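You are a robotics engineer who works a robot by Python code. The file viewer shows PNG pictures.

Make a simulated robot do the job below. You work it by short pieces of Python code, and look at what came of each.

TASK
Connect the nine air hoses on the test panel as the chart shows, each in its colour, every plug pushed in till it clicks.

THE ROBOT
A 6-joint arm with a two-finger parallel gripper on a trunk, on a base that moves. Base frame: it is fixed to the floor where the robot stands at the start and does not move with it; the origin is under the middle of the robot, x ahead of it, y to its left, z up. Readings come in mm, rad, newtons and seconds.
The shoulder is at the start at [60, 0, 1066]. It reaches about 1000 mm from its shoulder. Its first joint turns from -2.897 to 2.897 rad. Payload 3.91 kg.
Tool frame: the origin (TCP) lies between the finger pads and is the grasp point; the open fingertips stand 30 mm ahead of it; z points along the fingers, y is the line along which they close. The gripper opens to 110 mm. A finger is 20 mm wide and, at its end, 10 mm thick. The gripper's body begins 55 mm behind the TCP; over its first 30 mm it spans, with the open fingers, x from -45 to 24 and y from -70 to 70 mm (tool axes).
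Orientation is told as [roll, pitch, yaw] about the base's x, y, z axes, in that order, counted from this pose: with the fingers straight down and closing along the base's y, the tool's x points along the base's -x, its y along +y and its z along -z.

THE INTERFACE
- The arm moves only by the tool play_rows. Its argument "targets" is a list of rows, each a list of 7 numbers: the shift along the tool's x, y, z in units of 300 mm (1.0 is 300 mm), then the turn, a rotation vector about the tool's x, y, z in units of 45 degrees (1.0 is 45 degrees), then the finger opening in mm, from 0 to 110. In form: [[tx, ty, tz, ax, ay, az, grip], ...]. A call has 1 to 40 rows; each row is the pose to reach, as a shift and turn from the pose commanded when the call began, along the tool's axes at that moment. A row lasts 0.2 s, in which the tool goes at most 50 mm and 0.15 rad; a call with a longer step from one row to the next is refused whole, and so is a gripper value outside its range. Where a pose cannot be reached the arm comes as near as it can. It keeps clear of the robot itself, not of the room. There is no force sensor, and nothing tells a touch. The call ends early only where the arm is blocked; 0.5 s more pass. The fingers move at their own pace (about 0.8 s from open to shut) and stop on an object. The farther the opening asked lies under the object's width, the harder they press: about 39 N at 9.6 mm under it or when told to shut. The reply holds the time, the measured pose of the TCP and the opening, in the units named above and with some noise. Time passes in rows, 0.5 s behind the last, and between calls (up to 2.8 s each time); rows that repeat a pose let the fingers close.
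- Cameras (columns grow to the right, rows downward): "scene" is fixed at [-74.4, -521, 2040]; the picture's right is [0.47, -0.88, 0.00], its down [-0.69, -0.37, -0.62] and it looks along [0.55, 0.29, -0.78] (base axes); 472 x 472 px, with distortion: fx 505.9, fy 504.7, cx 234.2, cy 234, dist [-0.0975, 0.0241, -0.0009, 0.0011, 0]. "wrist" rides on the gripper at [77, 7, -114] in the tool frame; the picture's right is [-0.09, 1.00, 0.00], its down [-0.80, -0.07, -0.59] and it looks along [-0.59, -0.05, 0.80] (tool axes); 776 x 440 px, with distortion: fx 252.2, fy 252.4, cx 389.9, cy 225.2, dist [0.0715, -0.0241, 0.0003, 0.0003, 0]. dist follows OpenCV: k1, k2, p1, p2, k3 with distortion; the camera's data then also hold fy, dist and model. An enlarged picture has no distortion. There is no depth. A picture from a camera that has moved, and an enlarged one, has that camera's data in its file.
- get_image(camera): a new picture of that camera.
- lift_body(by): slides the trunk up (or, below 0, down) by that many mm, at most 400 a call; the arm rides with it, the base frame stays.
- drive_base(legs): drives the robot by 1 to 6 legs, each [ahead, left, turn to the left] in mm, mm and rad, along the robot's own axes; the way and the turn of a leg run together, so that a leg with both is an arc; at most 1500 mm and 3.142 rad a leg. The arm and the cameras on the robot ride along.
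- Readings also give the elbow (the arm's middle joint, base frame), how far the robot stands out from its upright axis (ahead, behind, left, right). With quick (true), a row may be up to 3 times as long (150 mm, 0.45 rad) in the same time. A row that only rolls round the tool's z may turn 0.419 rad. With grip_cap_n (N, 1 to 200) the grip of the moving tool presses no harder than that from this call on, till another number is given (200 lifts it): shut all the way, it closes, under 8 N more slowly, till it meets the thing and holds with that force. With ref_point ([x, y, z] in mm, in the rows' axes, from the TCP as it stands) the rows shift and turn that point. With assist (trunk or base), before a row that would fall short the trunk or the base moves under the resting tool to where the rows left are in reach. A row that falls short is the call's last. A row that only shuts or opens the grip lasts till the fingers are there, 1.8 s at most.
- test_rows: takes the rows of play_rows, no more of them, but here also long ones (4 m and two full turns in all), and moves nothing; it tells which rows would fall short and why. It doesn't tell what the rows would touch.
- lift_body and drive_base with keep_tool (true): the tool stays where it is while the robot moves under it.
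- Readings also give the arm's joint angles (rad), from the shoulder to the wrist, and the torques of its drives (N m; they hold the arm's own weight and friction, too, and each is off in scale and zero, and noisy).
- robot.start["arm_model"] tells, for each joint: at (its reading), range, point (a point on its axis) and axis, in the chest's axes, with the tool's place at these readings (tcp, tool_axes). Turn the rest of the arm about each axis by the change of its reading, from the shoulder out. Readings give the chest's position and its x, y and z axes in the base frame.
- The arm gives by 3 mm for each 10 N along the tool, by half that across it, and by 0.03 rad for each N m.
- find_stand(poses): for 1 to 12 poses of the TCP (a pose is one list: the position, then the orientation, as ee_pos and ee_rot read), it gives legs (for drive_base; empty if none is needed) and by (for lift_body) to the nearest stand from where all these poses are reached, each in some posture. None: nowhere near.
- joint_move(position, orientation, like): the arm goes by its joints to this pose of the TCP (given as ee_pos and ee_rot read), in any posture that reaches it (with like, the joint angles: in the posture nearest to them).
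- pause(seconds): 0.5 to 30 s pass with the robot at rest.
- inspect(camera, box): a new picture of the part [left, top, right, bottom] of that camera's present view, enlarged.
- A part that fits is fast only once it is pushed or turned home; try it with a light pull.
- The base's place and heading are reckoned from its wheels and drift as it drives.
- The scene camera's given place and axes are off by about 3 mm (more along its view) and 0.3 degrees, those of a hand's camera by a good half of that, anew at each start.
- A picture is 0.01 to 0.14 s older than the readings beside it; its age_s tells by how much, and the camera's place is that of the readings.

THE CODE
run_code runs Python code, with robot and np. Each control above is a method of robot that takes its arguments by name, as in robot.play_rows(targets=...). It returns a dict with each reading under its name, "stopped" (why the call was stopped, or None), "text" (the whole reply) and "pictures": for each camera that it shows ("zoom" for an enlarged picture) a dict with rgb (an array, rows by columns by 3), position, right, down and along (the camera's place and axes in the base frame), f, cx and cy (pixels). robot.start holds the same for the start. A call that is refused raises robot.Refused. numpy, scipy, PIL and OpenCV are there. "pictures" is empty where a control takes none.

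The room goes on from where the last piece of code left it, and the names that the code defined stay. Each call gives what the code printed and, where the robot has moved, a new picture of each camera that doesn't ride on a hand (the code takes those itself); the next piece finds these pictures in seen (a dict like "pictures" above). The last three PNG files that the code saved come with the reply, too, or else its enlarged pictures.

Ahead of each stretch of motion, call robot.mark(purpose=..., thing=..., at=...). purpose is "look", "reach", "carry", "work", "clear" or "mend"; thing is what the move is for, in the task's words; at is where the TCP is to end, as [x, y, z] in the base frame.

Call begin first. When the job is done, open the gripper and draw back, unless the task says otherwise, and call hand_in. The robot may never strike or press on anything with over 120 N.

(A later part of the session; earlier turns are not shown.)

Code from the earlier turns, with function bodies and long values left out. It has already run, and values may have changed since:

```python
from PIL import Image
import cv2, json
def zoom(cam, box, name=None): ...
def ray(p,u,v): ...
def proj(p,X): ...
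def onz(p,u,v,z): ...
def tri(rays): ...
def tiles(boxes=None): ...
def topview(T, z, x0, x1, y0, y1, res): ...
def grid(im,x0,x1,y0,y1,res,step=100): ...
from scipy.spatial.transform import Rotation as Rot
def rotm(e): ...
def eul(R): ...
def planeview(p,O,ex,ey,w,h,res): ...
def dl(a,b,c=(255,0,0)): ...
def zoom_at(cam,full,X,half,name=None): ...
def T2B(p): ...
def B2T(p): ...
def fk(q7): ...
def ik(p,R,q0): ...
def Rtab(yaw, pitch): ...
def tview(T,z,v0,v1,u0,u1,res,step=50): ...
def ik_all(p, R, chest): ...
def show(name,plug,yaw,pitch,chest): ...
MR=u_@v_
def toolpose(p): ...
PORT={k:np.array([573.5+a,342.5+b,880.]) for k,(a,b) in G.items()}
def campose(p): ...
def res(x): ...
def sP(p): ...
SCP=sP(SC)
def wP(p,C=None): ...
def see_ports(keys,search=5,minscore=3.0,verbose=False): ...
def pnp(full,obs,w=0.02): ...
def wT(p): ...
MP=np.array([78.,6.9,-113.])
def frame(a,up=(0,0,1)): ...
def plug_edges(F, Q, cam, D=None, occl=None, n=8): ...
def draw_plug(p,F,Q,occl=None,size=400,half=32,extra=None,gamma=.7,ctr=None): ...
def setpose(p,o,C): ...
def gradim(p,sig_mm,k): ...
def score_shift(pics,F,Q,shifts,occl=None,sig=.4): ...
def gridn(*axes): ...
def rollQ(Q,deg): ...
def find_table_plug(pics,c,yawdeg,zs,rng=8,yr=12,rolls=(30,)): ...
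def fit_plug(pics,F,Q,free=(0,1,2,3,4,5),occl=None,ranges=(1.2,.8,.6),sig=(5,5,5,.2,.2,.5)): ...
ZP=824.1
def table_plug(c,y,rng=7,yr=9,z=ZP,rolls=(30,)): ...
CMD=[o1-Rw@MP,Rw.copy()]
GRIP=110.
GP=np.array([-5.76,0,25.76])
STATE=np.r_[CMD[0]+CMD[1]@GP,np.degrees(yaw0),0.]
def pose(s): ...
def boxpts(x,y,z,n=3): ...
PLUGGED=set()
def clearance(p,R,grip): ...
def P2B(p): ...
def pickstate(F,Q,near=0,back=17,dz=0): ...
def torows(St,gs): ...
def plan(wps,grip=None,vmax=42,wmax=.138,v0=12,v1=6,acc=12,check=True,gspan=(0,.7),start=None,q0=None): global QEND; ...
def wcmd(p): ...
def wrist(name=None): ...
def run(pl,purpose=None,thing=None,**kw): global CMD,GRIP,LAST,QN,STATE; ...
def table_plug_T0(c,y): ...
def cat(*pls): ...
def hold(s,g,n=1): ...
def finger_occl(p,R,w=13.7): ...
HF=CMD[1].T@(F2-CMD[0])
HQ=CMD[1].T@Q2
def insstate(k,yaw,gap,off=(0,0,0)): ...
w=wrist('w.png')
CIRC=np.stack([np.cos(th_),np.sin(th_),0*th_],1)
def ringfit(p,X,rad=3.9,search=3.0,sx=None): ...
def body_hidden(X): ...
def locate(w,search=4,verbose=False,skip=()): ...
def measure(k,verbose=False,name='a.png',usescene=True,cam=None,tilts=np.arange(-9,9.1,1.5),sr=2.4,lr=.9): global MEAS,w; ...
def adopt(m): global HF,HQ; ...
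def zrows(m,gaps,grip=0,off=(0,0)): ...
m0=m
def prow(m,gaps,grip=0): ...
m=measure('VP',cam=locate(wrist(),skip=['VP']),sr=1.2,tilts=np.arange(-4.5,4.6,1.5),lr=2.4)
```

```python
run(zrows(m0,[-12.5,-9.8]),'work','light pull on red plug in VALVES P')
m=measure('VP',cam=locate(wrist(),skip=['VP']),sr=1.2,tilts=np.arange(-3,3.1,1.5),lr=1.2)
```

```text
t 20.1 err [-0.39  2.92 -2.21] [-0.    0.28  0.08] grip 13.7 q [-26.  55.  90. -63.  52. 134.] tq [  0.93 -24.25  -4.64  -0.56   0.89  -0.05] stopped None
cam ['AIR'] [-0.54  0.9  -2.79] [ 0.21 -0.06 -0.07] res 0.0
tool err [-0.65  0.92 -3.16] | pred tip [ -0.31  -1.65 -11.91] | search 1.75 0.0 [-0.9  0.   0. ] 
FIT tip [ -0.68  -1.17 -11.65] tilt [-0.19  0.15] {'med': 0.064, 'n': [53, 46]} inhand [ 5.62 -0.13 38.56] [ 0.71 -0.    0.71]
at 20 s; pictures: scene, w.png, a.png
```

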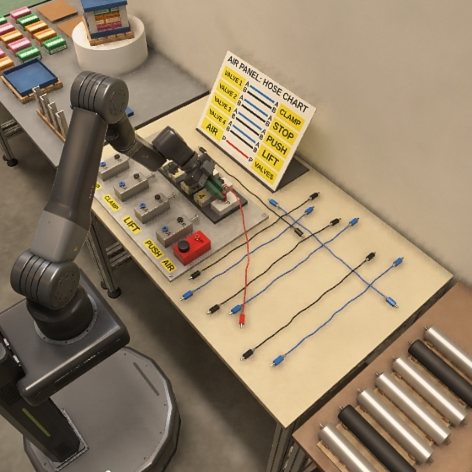

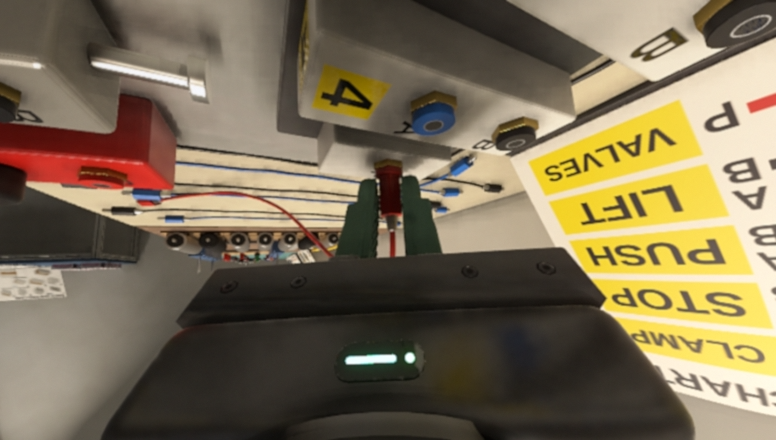

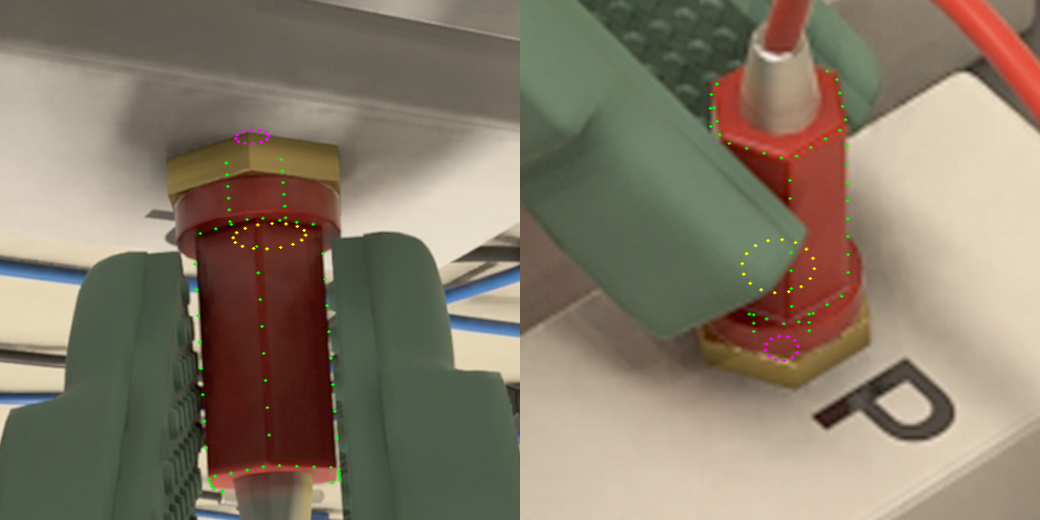

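```python
def scene_top(v0,v1,u0,u1,z=ZP,res=.6,name='a.png',step=50):
    cs=proj(SCP,gridn([v0,v1],[u0,u1],[z])); l,t=np.maximum(np.floor(cs.min(0))-2,0); r_,b=np.minimum(np.ceil(cs.max(0))+2,472)
    T=[]
    for top in np.arange(t,b,72):
        for left in np.arange(l,r_,72):
            left=min(left,392);top=min(top,392); T.append(sP(zoom('scene',[left,top,left+80,top+80])))
    Image.fromarray(grid(topview(T,z,v0,v1,u0,u1,res),v0,v1,u0,u1,res,step)).save(name)
scene_top(480,760,-130,220,res=.4)
```

```text
at 20 s; pictures: a.png
```

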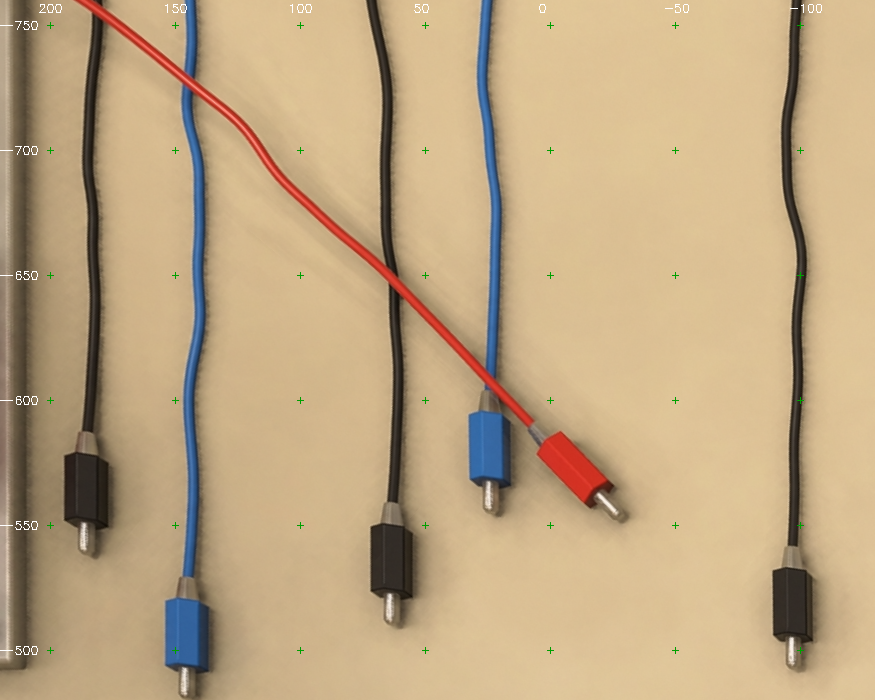

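```python
F,Q,ps=table_plug((572,-11),-135,rolls=(30,15,0,45))
Image.fromarray(draw_plug(ps,F,Q,size=500)).save('a.png')
sp=pickstate(F,Q,0); print(sp, Q[:,0])
PLUGGED.add('VP')
def release_wps(m,g=30):
    s=m['state']+np.r_[-m['tip'][:2],-12-m['tip'][2],0,0]
    z=Rtab(s[3],s[4])[:,2]
    return s, s+np.r_[-35*z+[0,0,12],0,0]
s0,s1=release_wps(m0)
GRIP_=GRIP; GRIP=30
pl=plan([s1,(690,200,1030,-10,5),sp+[12,12,60,-5,-5],sp+[0,0,14,0,0]],grip=27,start=s0)
GRIP=GRIP_
```

```text
plug F [562.81 -19.23 824.1 ] dir -135.8 score 1.01 {'med': 0.05, 'n': [76]}
[575.    -7.38 824.6   44.18  45.  ] [ 0.6  -0.62  0.5 ]
rows 23 ikerr 0.0 min [-29.  31.  78. -63.  41. -32.] max [ 12.  60.  97.   1.  81. 134.] step [ 4.  6.  4. 11.  7. 18.] clear (7.7, 'finger-portVP') at 0
at 20 s; pictures: a.png
```

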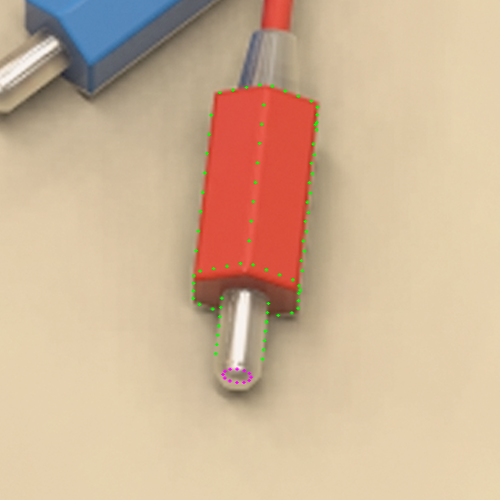

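```python
def table_plug(c,y,rng=6,yr=9,z=ZP,rolls=(30,),pitches=(0,),name=None):
    ps=sP(zoom_at('scene',SCP,[*c,z],16)); best=None
    sh=gridn(np.arange(-rng,rng+.1,.6),np.arange(-rng,rng+.1,.6),[0.])
    for ro in rolls:
      for pt in pitches:
        for yy in np.arange(y-yr,y+yr+.1,3):
            a=np.array([np.cos(np.radians(yy))*np.cos(np.radians(pt)),np.sin(np.radians(yy))*np.cos(np.radians(pt)),-np.sin(np.radians(pt))])
            F=np.array([c[0]+13*a[0],c[1]+13*a[1],z+max(0,26*a[2])]); Q=rollQ(frame(a),ro)
            s=score_shift([ps],F,Q,sh,sig=.3); i=s.argmax()
            if best is None or s[i]>best[0]: best=(s[i],F+sh[i],Q,ro,pt)
    F,Q,inf=fit_plug([ps],best[1],best[2],free=(0,1,5),ranges=(.8,.6))
    print('plug F',F,'dir',round(np.degrees(np.arctan2(Q[1,2],Q[0,2])),1),'score',round(best[0],2),'roll',best[3],'pitch',best[4],inf)
    if name: Image.fromarray(draw_plug(ps,F,Q,size=400)).save(name)
    return F,Q,ps
def pickstate(F,Q,near=0,back=17,dz=0):
    a=Q[:,2]; y=np.degrees(np.arctan2(-a[1],-a[0])); y=(y-near+180)%360-180+near
    g=F-back*a; return np.array([g[0],g[1],g[2]+0.5+dz,y,45.])
F,Q,ps=table_plug((571.5,-10.5),-135,rng=3,yr=3,pitches=(0,2,4,6,8),name='b.png')
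sp=pickstate(F,Q,0); print(sp)
def release(m,thing,wps,grip,purpose_thing,g=30,dry=False,**kw):
    global GRIP
    s0,s1=release_wps(m); g0=GRIP; GRIP=g
    pl=plan([s1]+list(wps),grip=grip,start=s0,**kw); GRIP=g0
    if dry: return pl
    run(cat(hold(s0,0),hold(s0,g),(pl[0][:3],pl[1][:3])),'clear',thing) if False else None
    robot.mark(purpose='clear',thing=thing,at=P2B(pose(s1)[0]))
    run(cat(hold(s0,0),hold(s0,g)))
    run(pl,'reach',purpose_thing)
release(m0,'red plug in VALVES P',[(690,200,1030,-10,5),sp+[12,12,60,-5,-5],sp+[0,0,14,0,0]],27,'red hose, second plug')
def look_pick(F,Q,name='a.png',free=(0,1,5),rng=3,z=None):
    global w
    w=wrist('w.png'); pz=wcmd(zoom_at('wrist',wcmd(w),F-8*Q[:,2],45)); oc=finger_occl(*CMD,max(GRIP,13.7))
    sh=gridn(np.arange(-rng,rng+.1,.3),np.arange(-rng,rng+.1,.3),[0.])
    s=score_shift([pz],F,Q,sh,oc,sig=.25)
    F2,Q2,inf=fit_plug([pz],F+sh[s.argmax()],Q,free=free,occl=oc,ranges=(.8,.6,.4))
    print('wrist sees',F2,'diff',F2-F,'dyaw',round(np.degrees(np.cross(Q[:,2],Q2[:,2])[2]),1),inf,'tool',CMD[1].T@(F2-CMD[0]),CMD[1].T@Q2[:,2])
    Image.fromarray(draw_plug(pz,F2,Q2,oc,size=500,half=34,ctr=F2-8*Q2[:,2])).save(name)
    return F2,Q2
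F2,Q2=look_pick(F,Q)
```

```text
plug F [562.31 -19.75 824.1 ] dir -135.9 score 1.04 roll 30 pitch 6 {'med': 0.05, 'n': [78]}
[574.44  -7.98 826.38  44.12  45.  ]
rows 23 ikerr 0.0 min [-29.  31.  78. -63.  41. -32.] max [ 13.  60.  97.   1.  81. 134.] step [ 4.  6.  4. 11.  7. 18.] clear (7.7, 'finger-portVP') at 0
t 20.8 err [-0.81  0.49 -1.31] [0.12 0.3  0.18] grip 30.0 q [-26.  56.  90. -63.  52. 134.] tq [ -0.13 -21.74  -4.55  -0.47   0.35  -0.08] stopped None
t 26.4 err [-0.51  0.11  2.64] [0.11 0.24 0.07] grip 27.9 q [ 13.  59.  92. -41.  64. -27.] tq [ -0.2  -21.77  -3.15  -0.59   0.4    0.02] stopped None
wrist sees [562.01 -19.24 824.1 ] diff [-0.3   0.51  0.  ] dyaw -0.4 {'med': 0.036, 'n': [62]} tool [-5.42  0.58 49.12] [0.63 0.01 0.78]
at 26 s; pictures: scene, b.png, w.png, a.png
```

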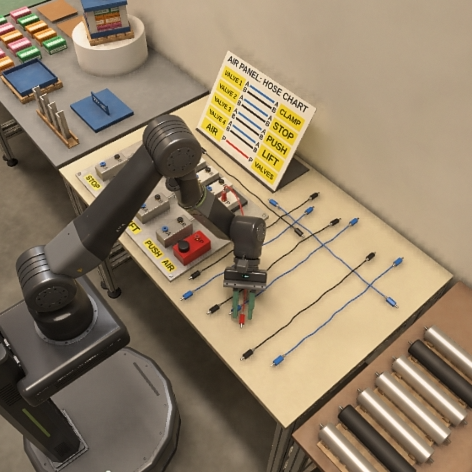

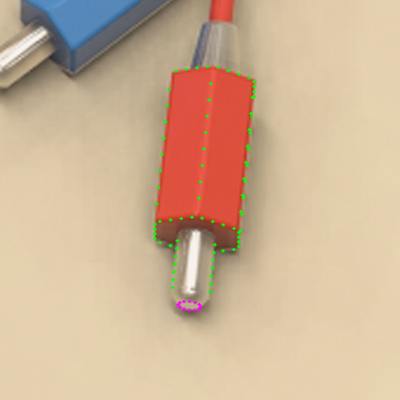

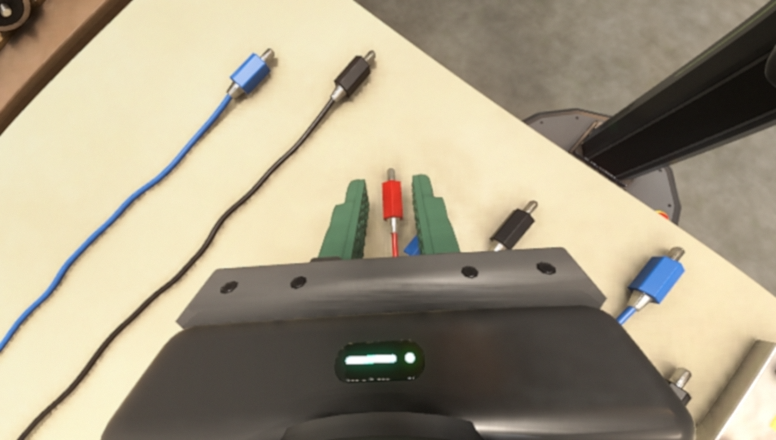

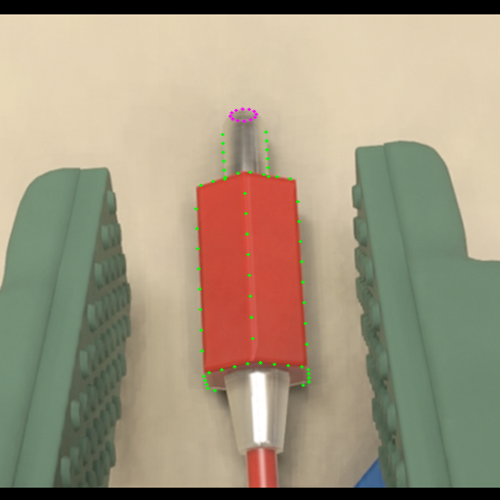

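```python
def grab(sp,thing,F,Q):
    global HF,HQ
    pl=plan([sp],v0=8,v1=4,check=False)
    run(cat(pl,hold(sp,GRIP),hold(sp,0)),'reach',thing)
    inhand(F,Q)
def inhand(F,Q):
    global HF,HQ
    F2,Q2=look_pick(F,Q,rng=2)
    HF=CMD[1].T@(F2-CMD[0]); HQ=CMD[1].T@Q2
sp=pickstate(F2,Q2,0,dz=-1.3); grab(sp,'red hose, second plug',F2,Q2)
si=insstate('AIR',-55,5); print(si)
pl=plan([STATE+[3,3,45,0,0],(600,140,965,-5,5),si+[-3,-14,40,4,5],si],grip=0)
```

```text
t 27.8 err [-0.17  0.9   2.44] [0.09 0.37 0.08] grip 13.9 q [ 13.  61.  92. -41.  63. -25.] tq [  0.   -22.39  -3.05  -0.49   0.4    0.03] stopped None
wrist sees [561.92 -19.5  824.1 ] diff [-0.08 -0.26  0.  ] dyaw 0.1 {'med': 0.036, 'n': [72]} tool [ 5.68 -0.13 38.58] [ 0.63 -0.    0.78]
[629.1  257.92 914.16 -55.   -39.  ]
rows 22 ikerr 0.0 min [-21.  25.  89. -82.  25. -30.] max [ 13.  61. 122.   0.  72. 151.] step [ 4.  4.  4. 17.  7. 25.] clear (21.6, 'finger-knob') at 21
at 28 s; pictures: scene, w.png, a.png
```

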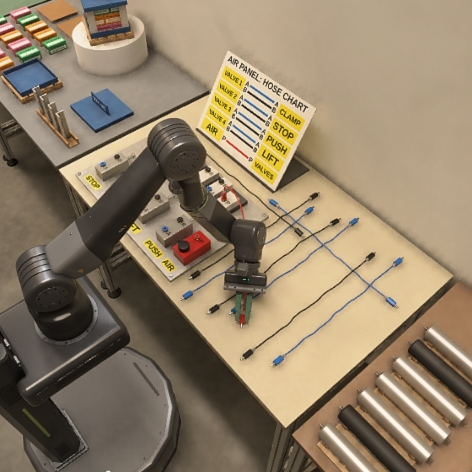

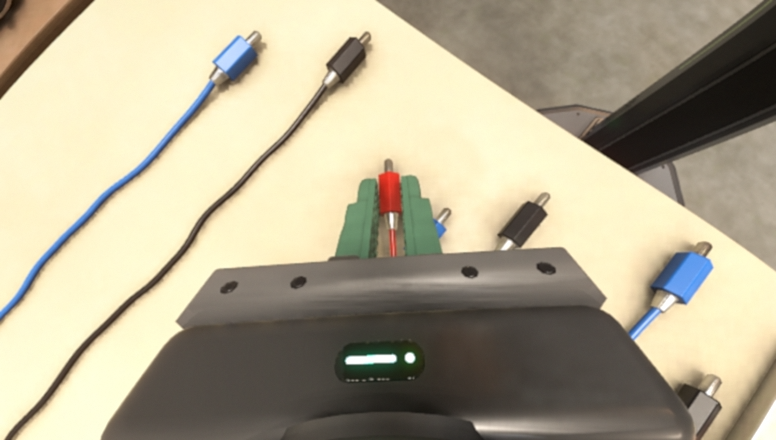

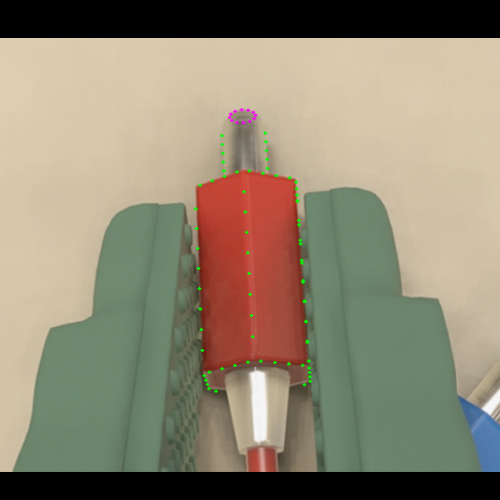

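```python
si=insstate('AIR',-62,5,off=(0.3,-2,1)); print(si)
pl=plan([STATE+[3,3,45,0,0],(600,140,1005,-12,8),(618,280,1035,-52,-26),si+[0,6,40,0,0],si],grip=0)
t=robot.test_rows(targets=torows(*pl))['text']; print(t)
if 'every row' in t:
    run(pl,'carry','red hose to AIR P')
    zoom('scene',[130,130,330,350],'b.png')
    m=measure('AIR',True)
```

```text
[629.32 255.85 915.16 -62.   -39.  ]
rows 24 ikerr 0.0 min [-26.  18.  86. -71.  41. -30.] max [ 13.  61. 119.   1.  77. 148.] step [ 6.  6.  3. 10.  5. 17.] clear (22.7, 'finger-knob') at 23
every row is in reach
t 33.6 err [ 1.82  1.58 -0.65] [0.13 0.32 0.25] grip 13.9 q [-22.  41. 119. -71.  41. 148.] tq [ -0.11 -16.32  -2.72  -0.35   0.29  -0.05] stopped None
PUSHB [ 0.41 -3.22  0.  ] 3.95 5.57
AIR [ 0.12 -5.    0.  ] 3.93 3.9
cam ['PUSHB', 'AIR'] [ 0.72  1.84 -1.75] [0.03 0.02 0.21] res 0.0
tool err [ 1.15  2.07 -1.84] | pred tip [1.5  0.13 4.15] | search 2.01 1.5 [1.2 0.3 0.2] 
FIT tip [ 1.96 -1.    3.5 ] tilt [-0.66  0.58] {'med': 0.053, 'n': [60, 43]} inhand [ 5.01 -0.23 39.95] [ 0.64 -0.01  0.77]
at 34 s; pictures: scene, b.png, w.png, a.png
```

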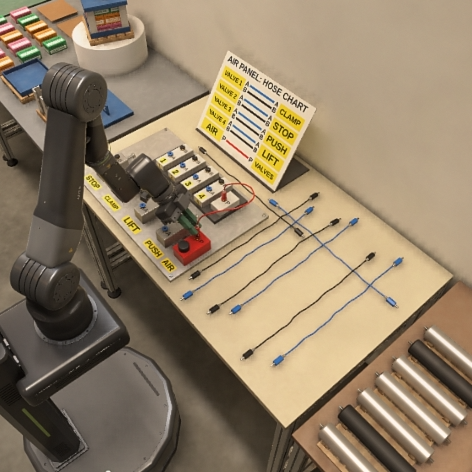

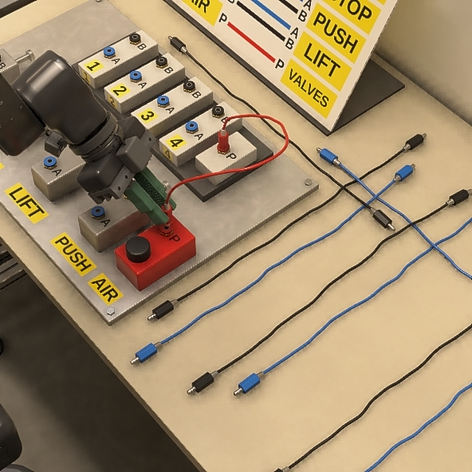

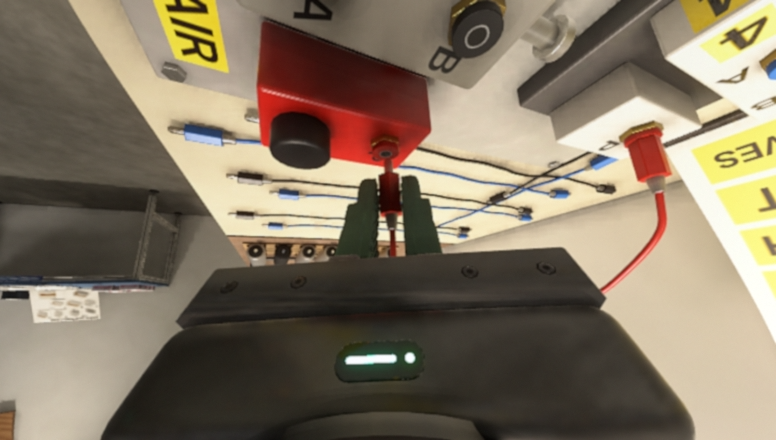

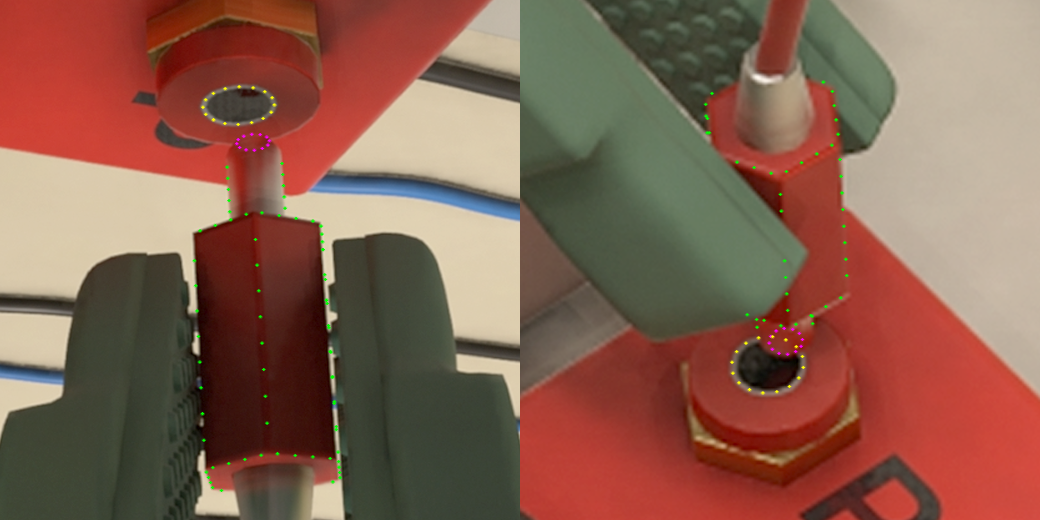

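```python
def seat(k,m,name=None):
    # height of the plug on the port's axis, from the scene camera; plus a wrist close-up
    dz=-12-m['tip'][2]; sh0=np.r_[-m['tip'][:2],dz]
    pt=m['pt']+sh0; Rt=m['Rt']; oc=finger_occl(pt,Rt); F0=PORT[k].copy(); Q=m['Q']
    ax=np.cross(Q[:,2],[0,0,-1]); Q=Rot.from_rotvec(ax).as_matrix()@Q
    ps=sP(zoom_at('scene',SCP,F0+[0,0,10],20))
    sh=gridn([-.2,0,.2],[-.2,0,.2],np.arange(-1.5,13,.15)); s=score_shift([ps],F0,Q,sh,oc,sig=.25); i=s.argmax()
    w=wrist(); o=pt+Rt@MP; C=Rt@MR
    pz=setpose(zoom_at('wrist',setpose(w,o,C),F0+[0,0,4],45),o,C)
    ims=[]
    for p in(pz,ps):
        kk=p['f']/((F0-p['position'])@p['along']); c=proj(p,F0+[0,0,6]); sc_=300/(50*kk)
        im=cv2.warpAffine(p['rgb'],np.array([[sc_,0,150-sc_*c[0]],[0,sc_,150-sc_*c[1]]]),(300,300),flags=cv2.INTER_CUBIC)
        ims.append(np.clip((im/255.)**.7*255,0,255).astype(np.uint8))
    print('gap of body above collar',round(sh[i,2],2),'score',round(s[i],2))
    return sh[i,2],np.vstack(ims)
def insert(k,m,thing,auto=True):
    global m0
    adopt(m); m0=m; z=m['tip'][2]
    run(zrows(m,[min(z,max(2.5,z-.7)),1.5,-1,-4]),'work',thing+': into the port')
    g,i1=seat(k,m)
    if not(g<9.6) and auto:
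        Image.fromarray(i1).save('a.png'); print('NOT ENTERED?'); return False
    press(k,m,thing,[i1]); return True
def press(k,m,thing,ims=[],deep=-16):
    run(prow(m,[-7,-10,-12.5,-14.5,deep]),'work',thing+': press home')
    g,i2=seat(k,m)
    run(zrows(m,[-12.5,-9.6]),'work',thing+': light pull')
    g,i3=seat(k,m)
    Image.fromarray(np.hstack(ims+[i2,i3])).save('a.png')
insert('AIR',m,'red plug in AIR P')
```

```text
t 34.7 err [0.14 2.13 1.15] [0.1  0.26 0.29] grip 13.9 q [-23.  41. 119. -73.  41. 150.] tq [  0.72 -15.3   -0.64   0.29   0.24   0.  ] stopped None
gap of body above collar 8.55 score 0.87
t 36.1 err [1.03 2.05 3.85] [ 0.   -0.05  0.47] grip 13.9 q [-22.  43. 120. -75.  40. 153.] tq [  0.91 -11.99   1.4    0.75   0.13  -0.06] stopped None
gap of body above collar 1.5 score 0.8
t 37.0 err [ 0.73  1.18 -1.05] [0.73 0.29 0.51] grip 13.9 q [-22.  42. 120. -75.  40. 152.] tq [  0.82 -18.29   0.08   0.35   2.33  -0.15] stopped None
gap of body above collar 0.6 score 0.8
at 37 s; pictures: scene, a.png
```

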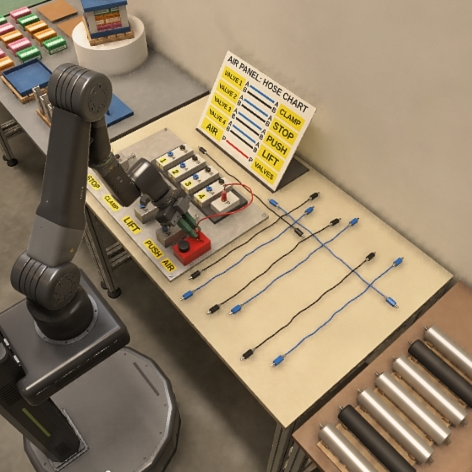

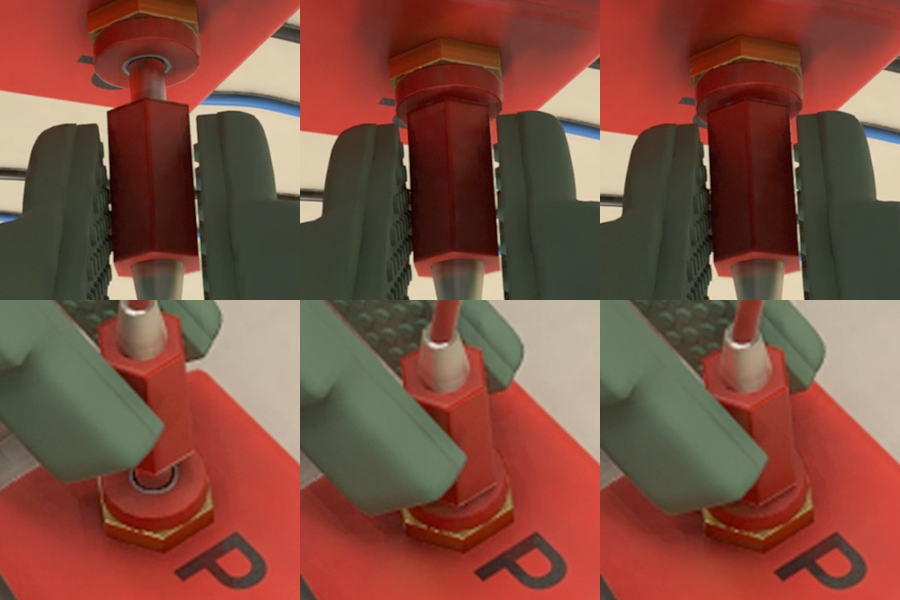

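```python
PLUGGED.add('AIR')
F,Q,ps=table_plug((1016,65),-5,rng=4,yr=6,pitches=(0,),name='b.png')
sp=pickstate(F,Q,-180,dz=-0.5); print(sp)
wps=[(760,250,1060,-115,0),sp+[-25,15,75,8,-5],sp+[0,0,14,0,0]]
pl=release(m0,'',wps,32,'',dry=True)
```

```text
plug F [1029.6    64.67  824.1 ] dir -6.7 score 0.92 roll 30 pitch 0 {'med': 0.135, 'n': [72]}
[1012.71   66.66  824.1  -186.7    45.  ]
rows 25 ikerr 0.0 min [-27.  32.  48. -75.  15. 115.] max [ 11.  73. 120.  19.  74. 169.] step [ 3.  4.  7. 13.  7. 12.] clear (4.5, 'finger-portAIR') at 0
at 37 s; pictures: b.png
```

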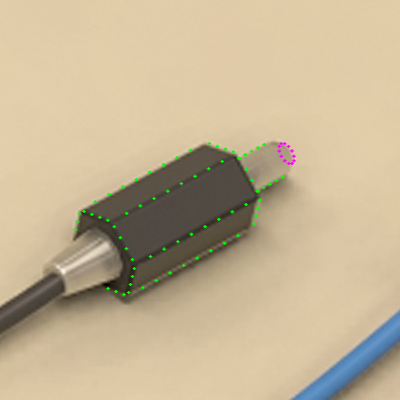

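```python
def release(m,thing,wps,grip,purpose_thing,g=30,dry=False,up=55,**kw):
    global GRIP
    s0,s1=release_wps(m); g0=GRIP; GRIP=g
    z=Rtab(s0[3],s0[4])[:,2]; s2=s1+np.r_[-z[:2]*18,up,0,4]
    pl=plan([s1,s2]+list(wps),grip=grip,start=s0,**kw); GRIP=g0
    t=robot.test_rows(targets=torows(pl[0][:40],pl[1][:40]))['text']
    if 'every row' not in t: print(t); raise RuntimeError('reach')
    if dry: return pl
    robot.mark(purpose='clear',thing=thing,at=P2B(pose(s1)[0]))
    run(cat(hold(s0,0),hold(s0,g)))
    run(pl,'reach',purpose_thing)
F,Q,ps=table_plug((1016,65),-5,rng=3,yr=3,pitches=(0,1.5,3,4.5),name='b.png')
sp=pickstate(F,Q,-180,dz=-0.7); print(sp)
release(m0,'red plug in AIR P',[(780,235,1060,-120,3),sp+[-25,15,75,8,-5],sp+[0,0,14,0,0]],32,'black hose for valve 4 B, far plug')
F2,Q2=look_pick(F,Q)
```

```text
plug F [1028.88   64.82  824.1 ] dir -5.2 score 0.97 roll 30 pitch 3 {'med': 0.105, 'n': [70]}
[1011.97   66.37  824.79 -185.24   45.  ]
rows 25 ikerr 0.0 min [-29.  27.  47. -75.  16. 111.] max [ 11.  73. 120.  20.  75. 164.] step [ 3.  6.  7. 12.  7. 13.] clear (4.7, 'finger-portAIR') at 0
t 37.8 err [ 0.74 -0.43 -0.15] [-0.1   0.15 -0.11] grip 30.1 q [-22.  43. 120. -74.  41. 152.] tq [  0.04 -16.01  -2.38  -0.09   0.44  -0.08] stopped None
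t 43.2 err [-0.37  2.76 -3.88] [-0.11  0.09  0.06] grip 31.1 q [ 10.  72.  48.  14.  15. 163.] tq [ -0.19 -29.14  -7.75  -0.59  -1.16  -0.06] stopped None
wrist sees [1030.27   64.22  824.1 ] diff [ 1.39 -0.6   0.  ] dyaw -1.2 {'med': 0.027, 'n': [74]} tool [-3.12  0.47 49.17] [0.67 0.02 0.74]
at 43 s; pictures: scene, b.png, w.png, a.png
```

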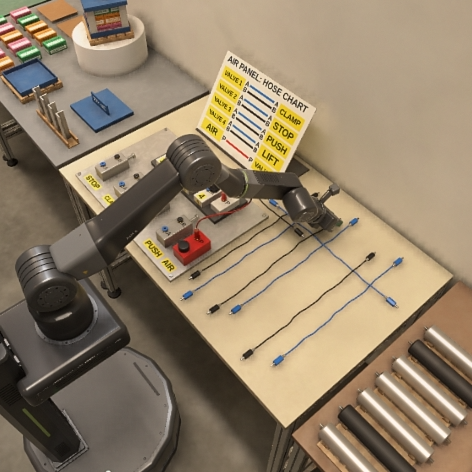

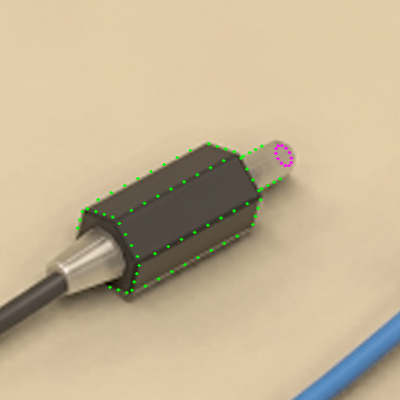

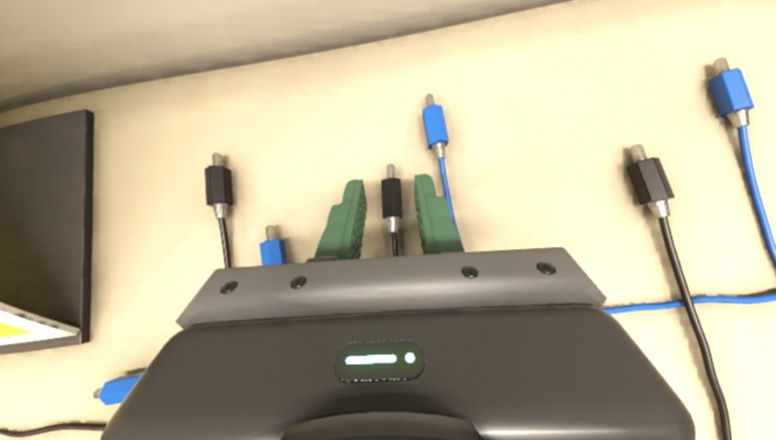

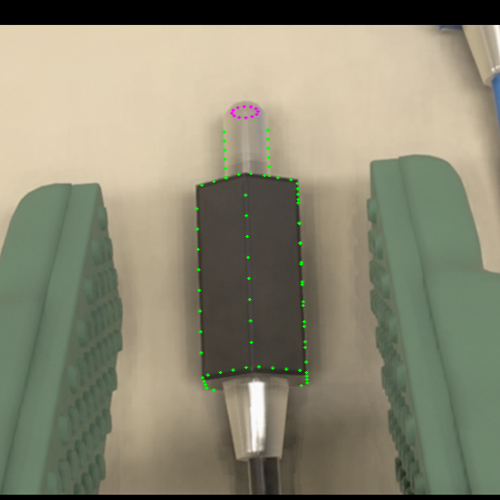

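```python
LM={}
for nm,c,y in[('B7F',(1048,-160),0),('K1F',(1045,186),0),('K6F',(1000,-94),2),('B4F',(1062,29),3)]:
    LM[nm]=table_plug_T0(c,y)
def check_height(names):
    A=[];b=[];o=CMD[0]+CMD[1]@MP
    for nm in names:
        Fs,Qs=LM[nm]; pz=wcmd(zoom_at('wrist',wcmd(w),Fs-10*Qs[:,2],45))
        sh=gridn(np.arange(-5,5.1,.4),np.arange(-5,5.1,.4),[0.]); s=score_shift([pz],Fs,Qs,sh,sig=.3)
        Fw,Qw,inf=fit_plug([pz],Fs+sh[s.argmax()],Qs,free=(0,1,5)); d=(Fw-13*Qw[:,2])-(Fs-13*Qs[:,2]); print(nm,d,inf)
        k=(Fs-o)[:2]/(o[2]-Fs[2])
        A+=[[-1,0,-k[0],-(Fs-o)[1]],[0,-1,-k[1],(Fs-o)[0]]]; b+=list(d[:2])
    x=np.linalg.lstsq(np.array(A),np.array(b),rcond=None)[0]; print('hand error',x[:3]); return x[:3]
check_height(['B7F','K1F','K6F','B4F'])
```

```text
B7F [ 2.26 -4.49  0.  ] {'med': 0.069, 'n': [74]}
K1F [1.4  0.85 0.  ] {'med': 0.076, 'n': [72]}
K6F [ 1.26 -3.18  0.  ] {'med': 0.118, 'n': [76]}
B4F [ 2.11 -1.06  0.  ] {'med': 0.08, 'n': [70]}
hand error [-0.39  1.03 -2.63]
at 43 s; pictures: 255_zoom.png, 256_zoom.png, 257_zoom.png
```

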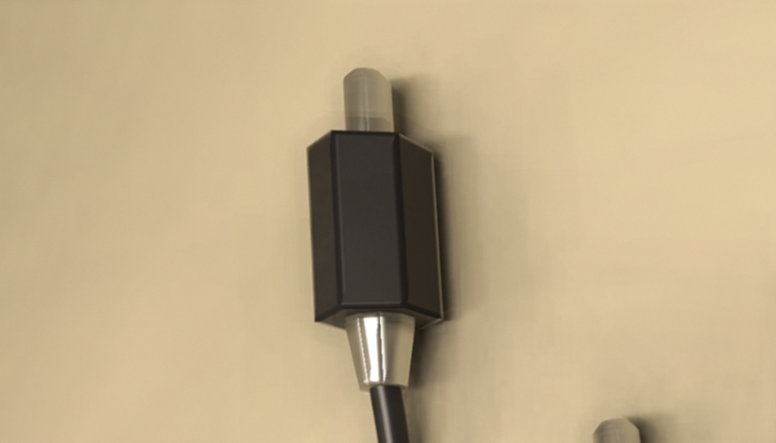

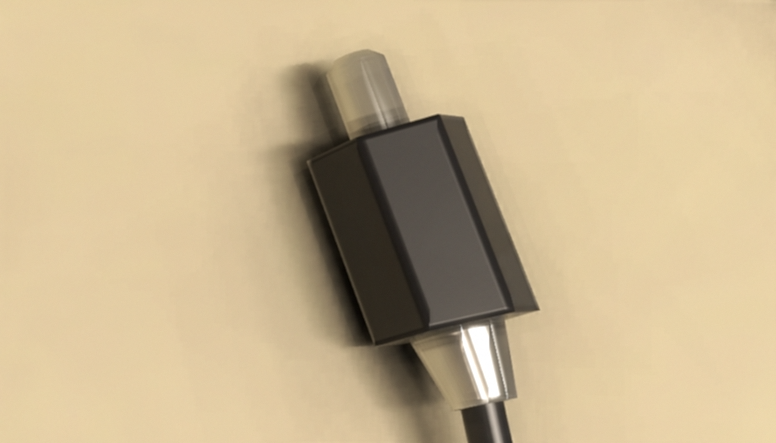

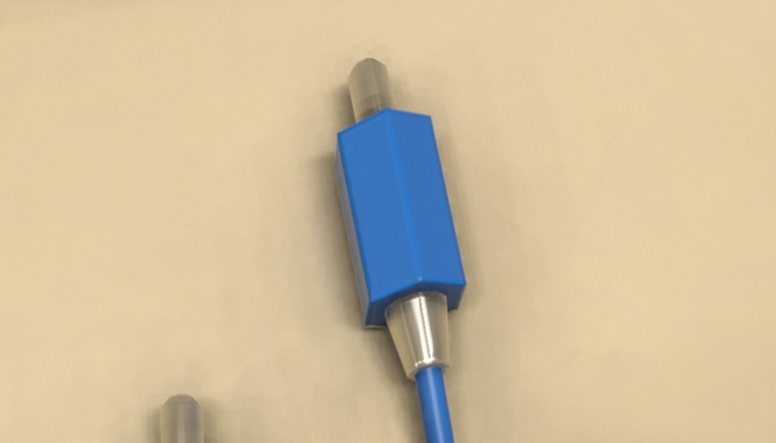

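```python
Fc=F+np.array([0.39,-1.03,2.63]); F2,Q2=look_pick(Fc,Q2)
sp=pickstate(F2,Q2,-180,dz=-0.8); grab(sp,'black hose for valve 4 B, far plug',F2,Q2)
si=insstate('V4B',-60,5,off=(0.3,-2,1.5)); print(si)
pl=plan([STATE+[-5,3,45,0,0],(880,180,1010,-130,10),(790,345,1010,-75,-32),si+[-3,0,40,0,0],si],grip=0)
```

```text
wrist sees [1029.32   64.22  826.73] diff [0.05 0.43 0.  ] dyaw -0.1 {'med': 0.054, 'n': [74]} tool [-1.94  0.55 46.64] [0.67 0.02 0.74]
t 44.6 err [-1.08  2.94 -1.11] [-0.   -0.03  0.27] grip 14.1 q [ 10.  74.  48.  11.  14. 167.] tq [ -0.45 -26.89  -6.29  -0.52  -0.75   0.  ] stopped None
wrist sees [1028.73   64.46  826.73] diff [-0.58  0.23  0.  ] dyaw 0.4 {'med': 0.049, 'n': [59]} tool [ 5.4  -0.17 37.75] [ 0.67 -0.01  0.74]
[824.15 385.39 914.88 -60.   -42.  ]
rows 26 ikerr 0.0 min [-30.  48.  45. -52.  14. 114.] max [ 11.  74.  75.  19.  78. 170.] step [4. 5. 4. 6. 9. 9.] clear (27.4, 'finger-portV4B') at 25
at 45 s; pictures: scene, w.png, a.png
```

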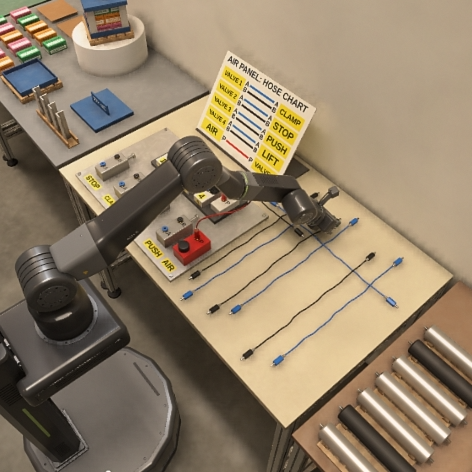

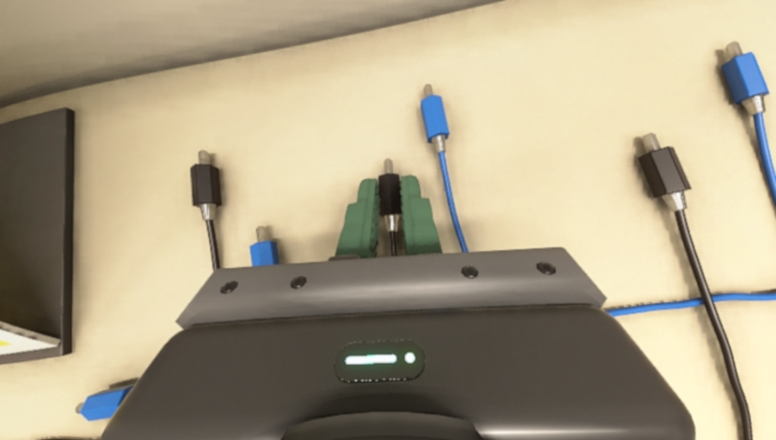

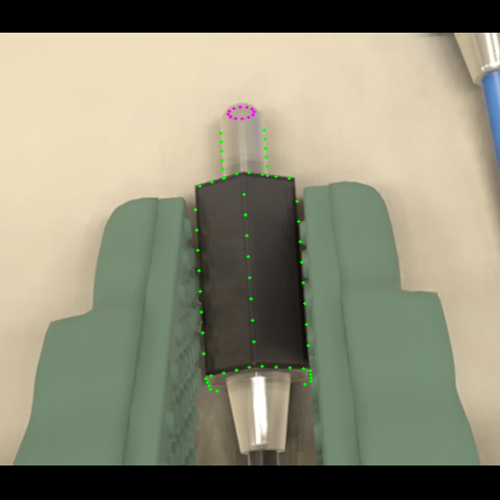

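```python
def carry(wps,thing,**kw):
    pl=plan(wps,grip=0,**kw)
    t=robot.test_rows(targets=torows(pl[0][:40],pl[1][:40]))['text']
    if 'every row' not in t: print(t); raise RuntimeError('reach')
    run(pl,'carry',thing)
carry([STATE+[-5,3,45,6,0],(880,180,1010,-130,10),(790,345,1010,-75,-32),si+[-3,0,40,0,0],si],'black hose to valve 4 B')
zoom('scene',[130,130,330,350],'b.png')
m=measure('V4B',True,sr=3.3)
```

```text
rows 25 ikerr 0.0 min [-30.  48.  45. -52.  14. 114.] max [ 12.  74.  75.  27.  78. 167.] step [ 4.  4.  4.  8.  9. 11.] clear (27.4, 'finger-portV4B') at 24
t 50.3 err [2.61 3.72 0.33] [-0.15  0.16  0.02] grip 14.1 q [-30.  59.  75. -52.  59. 122.] tq [ -0.66 -24.74  -6.57  -0.75   0.16  -0.08] stopped None
V4A [-0.5  -5.26  0.  ] 3.97 6.49
V4B [ 0.61 -5.28  0.  ] 3.9 3.4
V3A [-0.47 -4.12  0.  ] 3.97 4.47
V3B [ 0.89 -4.07  0.  ] 3.95 4.17
cam ['V4A', 'V4B', 'V3A', 'V3B'] [ 1.08  2.74 -2.42] [-0.29  0.03 -0.05] res 0.02
tool err [ 0.96  2.53 -1.84] | pred tip [1.22 0.3  4.75] | search 2.02 3.0 [1.5 0.3 0.2] 
FIT tip [ 1.61 -0.    3.89] tilt [-1.69  2.92] {'med': 0.045, 'n': [62, 50]} inhand [ 5.09 -0.09 39.22] [0.71 0.   0.7 ]
at 51 s; pictures: scene, b.png, w.png, a.png
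```

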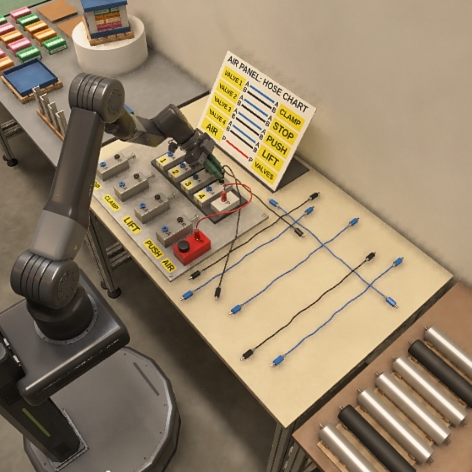

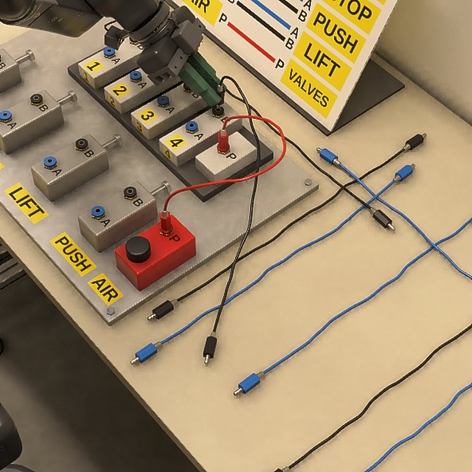

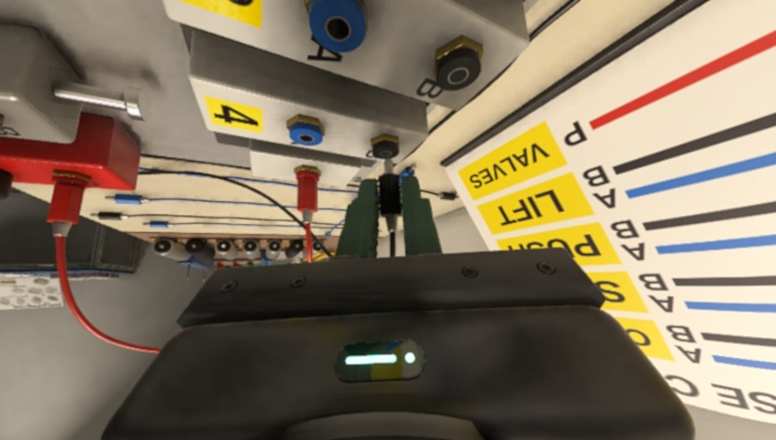

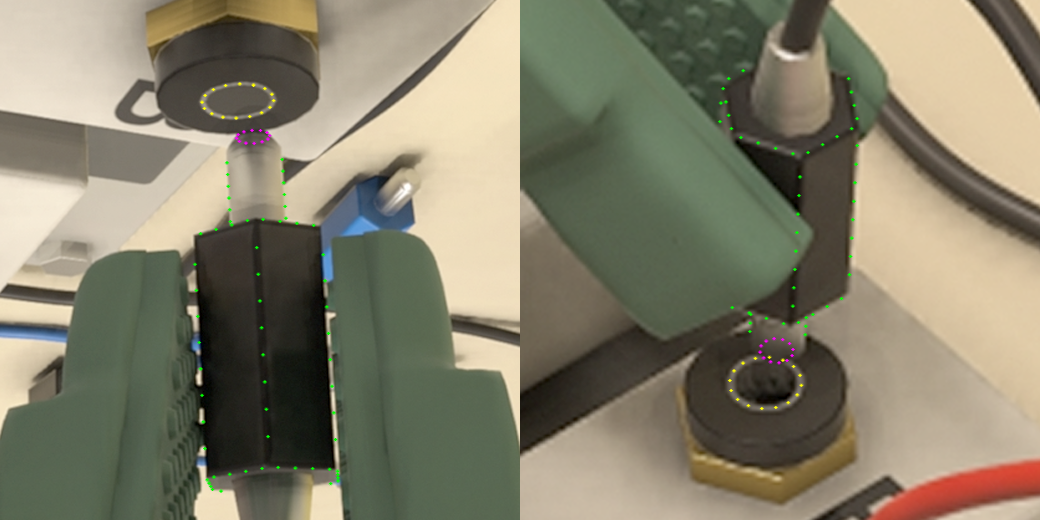

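```python
def straighten(m):
    adopt(m); m=dict(m); s=m['state'].copy(); tipT=HF+12*HQ[:,2]
    y=m['Rt'][:,1]; a=m['Q'][:,2]; ang=np.cross(a,[0,0,-1])@y
    s2=s.copy(); s2[4]+=np.degrees(ang)
    R1=Rtab(s[3],s[4]); R2=Rtab(s2[3],s2[4]); s2[:3]+=(R1-R2)@(tipT-GP)
    D=R2@R1.T; tipw=m['pt']+m['Rt']@tipT
    m['Rt']=D@m['Rt']; m['Q']=D@m['Q']; m['pt']=tipw-m['Rt']@tipT; m['F']=m['pt']+m['Rt']@HF; m['state']=s2
    print('pitch ->',round(s2[4],1),'tilt',np.degrees(m['Q'][:2,2]))
    return m
insert('V4B',straighten(m),'black plug in valve 4 B')
```

```text
pitch -> -45.4 tilt [-0.01 -0.  ]
t 52.2 err [ 2.23  2.42 -0.02] [-0.14  0.01  0.01] grip 14.1 q [-30.  60.  76. -56.  60. 127.] tq [ -1.59 -22.57  -5.15  -0.22  -0.24  -0.02] stopped None
gap of body above collar 8.1 score 1.02
t 53.3 err [-0.96  2.74  2.28] [-0.3  -0.17  0.04] grip 14.1 q [-30.  61.  76. -56.  59. 128.] tq [ -0.67 -18.8   -3.55   0.52  -0.71   0.01] stopped None
gap of body above collar -1.2 score 0.85
t 53.9 err [-0.39  1.69 -3.92] [0.04 0.16 0.2 ] grip 14.1 q [-30.  61.  77. -56.  59. 128.] tq [ -0.13 -26.94  -5.33  -0.74   0.92  -0.06] stopped None
gap of body above collar -1.05 score 0.85
at 54 s; pictures: scene, a.png
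```

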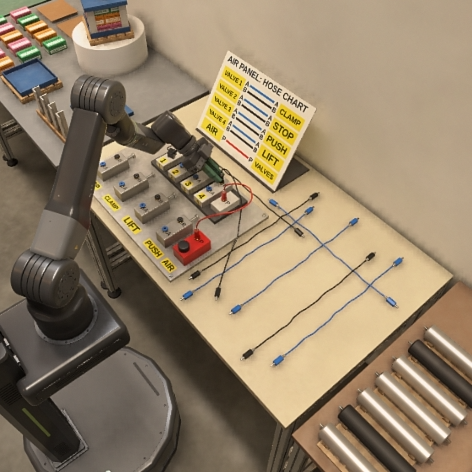

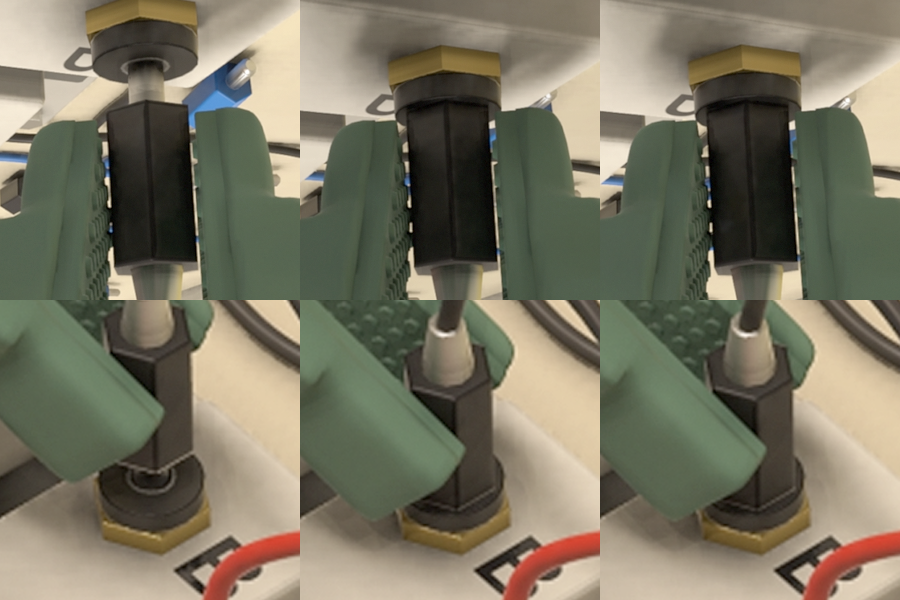

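```python
PLUGGED.add('V4B')
def standing(k,size=260):
    F0=PORT[k].copy(); ps=sP(zoom_at('scene',SCP,F0+[0,0,12],16)); best=None
    sh=gridn([-.25,0,.25],[-.25,0,.25],np.arange(-1.5,6,.15))
    for ro in range(0,60,3):
        Q=rollQ(frame([0,0,-1]),ro); s=score_shift([ps],F0,Q,sh,sig=.22); i=s.argmax()
        if best is None or s[i]>best[0]: best=(s[i],sh[i],Q,ro)
    print(k,'gap',round(best[1][2],2),'score',round(best[0],2))
    im=draw_plug(ps,F0+best[1],best[2],size=size,half=24,ctr=F0+[0,0,12]); cv2.putText(im,k,(4,14),0,.5,(255,255,255),1); return im
Image.fromarray(np.hstack([standing(k,400) for k in('VP','AIR')])).save('b.png')
scene_top(480,900,-20,420,res=.5)
```

```text
VP gap -0.6 score 0.86
AIR gap 0.45 score 0.94
at 54 s; pictures: b.png, a.png
```

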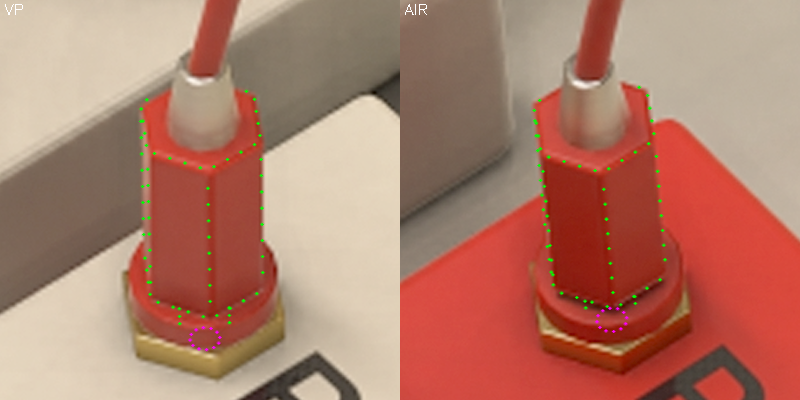

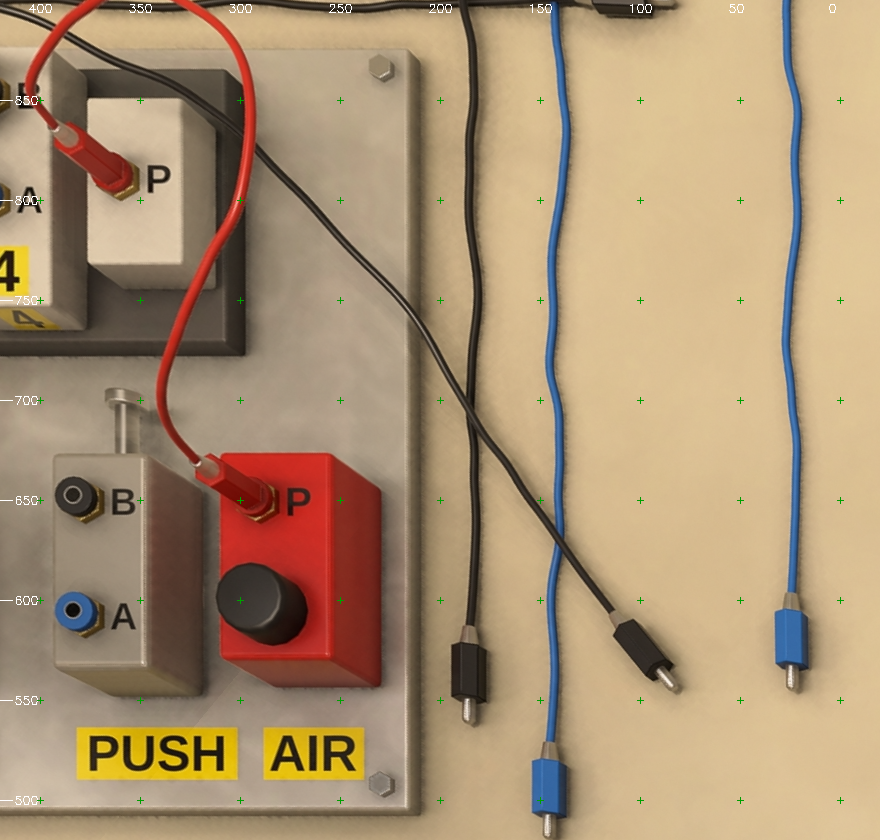

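```python
F,Q,ps=table_plug((575,98),-138,rng=5,yr=9,pitches=(0,3,6),name='b.png')
sp=pickstate(F,Q,0,dz=-0.5); print(sp)
release(m0,'black plug in valve 4 B',[(715,270,1070,-20,-5)],30,'black hose, second plug',v1=14)
w=wrist('w.png'); Wmid=wcmd(w)
zw=wcmd(zoom_at('wrist',Wmid,[770,270,920],110,'a.png')); zs=sP(zoom_at('scene',SCP,[760,290,910],50,'c.png'))
```

```text
plug F [565.2   90.26 824.1 ] dir -140.6 score 1.0 roll 30 pitch 0 {'med': 0.035, 'n': [78]}
[578.35 101.04 824.1   39.35  45.  ]
rows 12 ikerr 0.0 min [-34.  29.  74. -56.  56.  30.] max [-10.  61.  84.  -3.  66. 128.] step [ 4.  6.  4.  7.  4. 14.] clear (7.4, 'finger-portV4B') at 0
t 55.0 err [ 0.24  2.27 -2.02] [0.06 0.22 0.16] grip 30.0 q [-30.  61.  77. -56.  59. 128.] tq [ -0.02 -24.23  -5.92  -0.73   0.29   0.  ] stopped None
t 57.9 err [1.34 1.37 0.34] [0.21 0.06 0.05] grip 30.0 q [-10.  29.  81.  -3.  66.  30.] tq [ -0.53 -15.77  -9.01  -0.9   -0.21   0.  ] stopped None
at 58 s; pictures: scene, w.png, a.png, c.png
```

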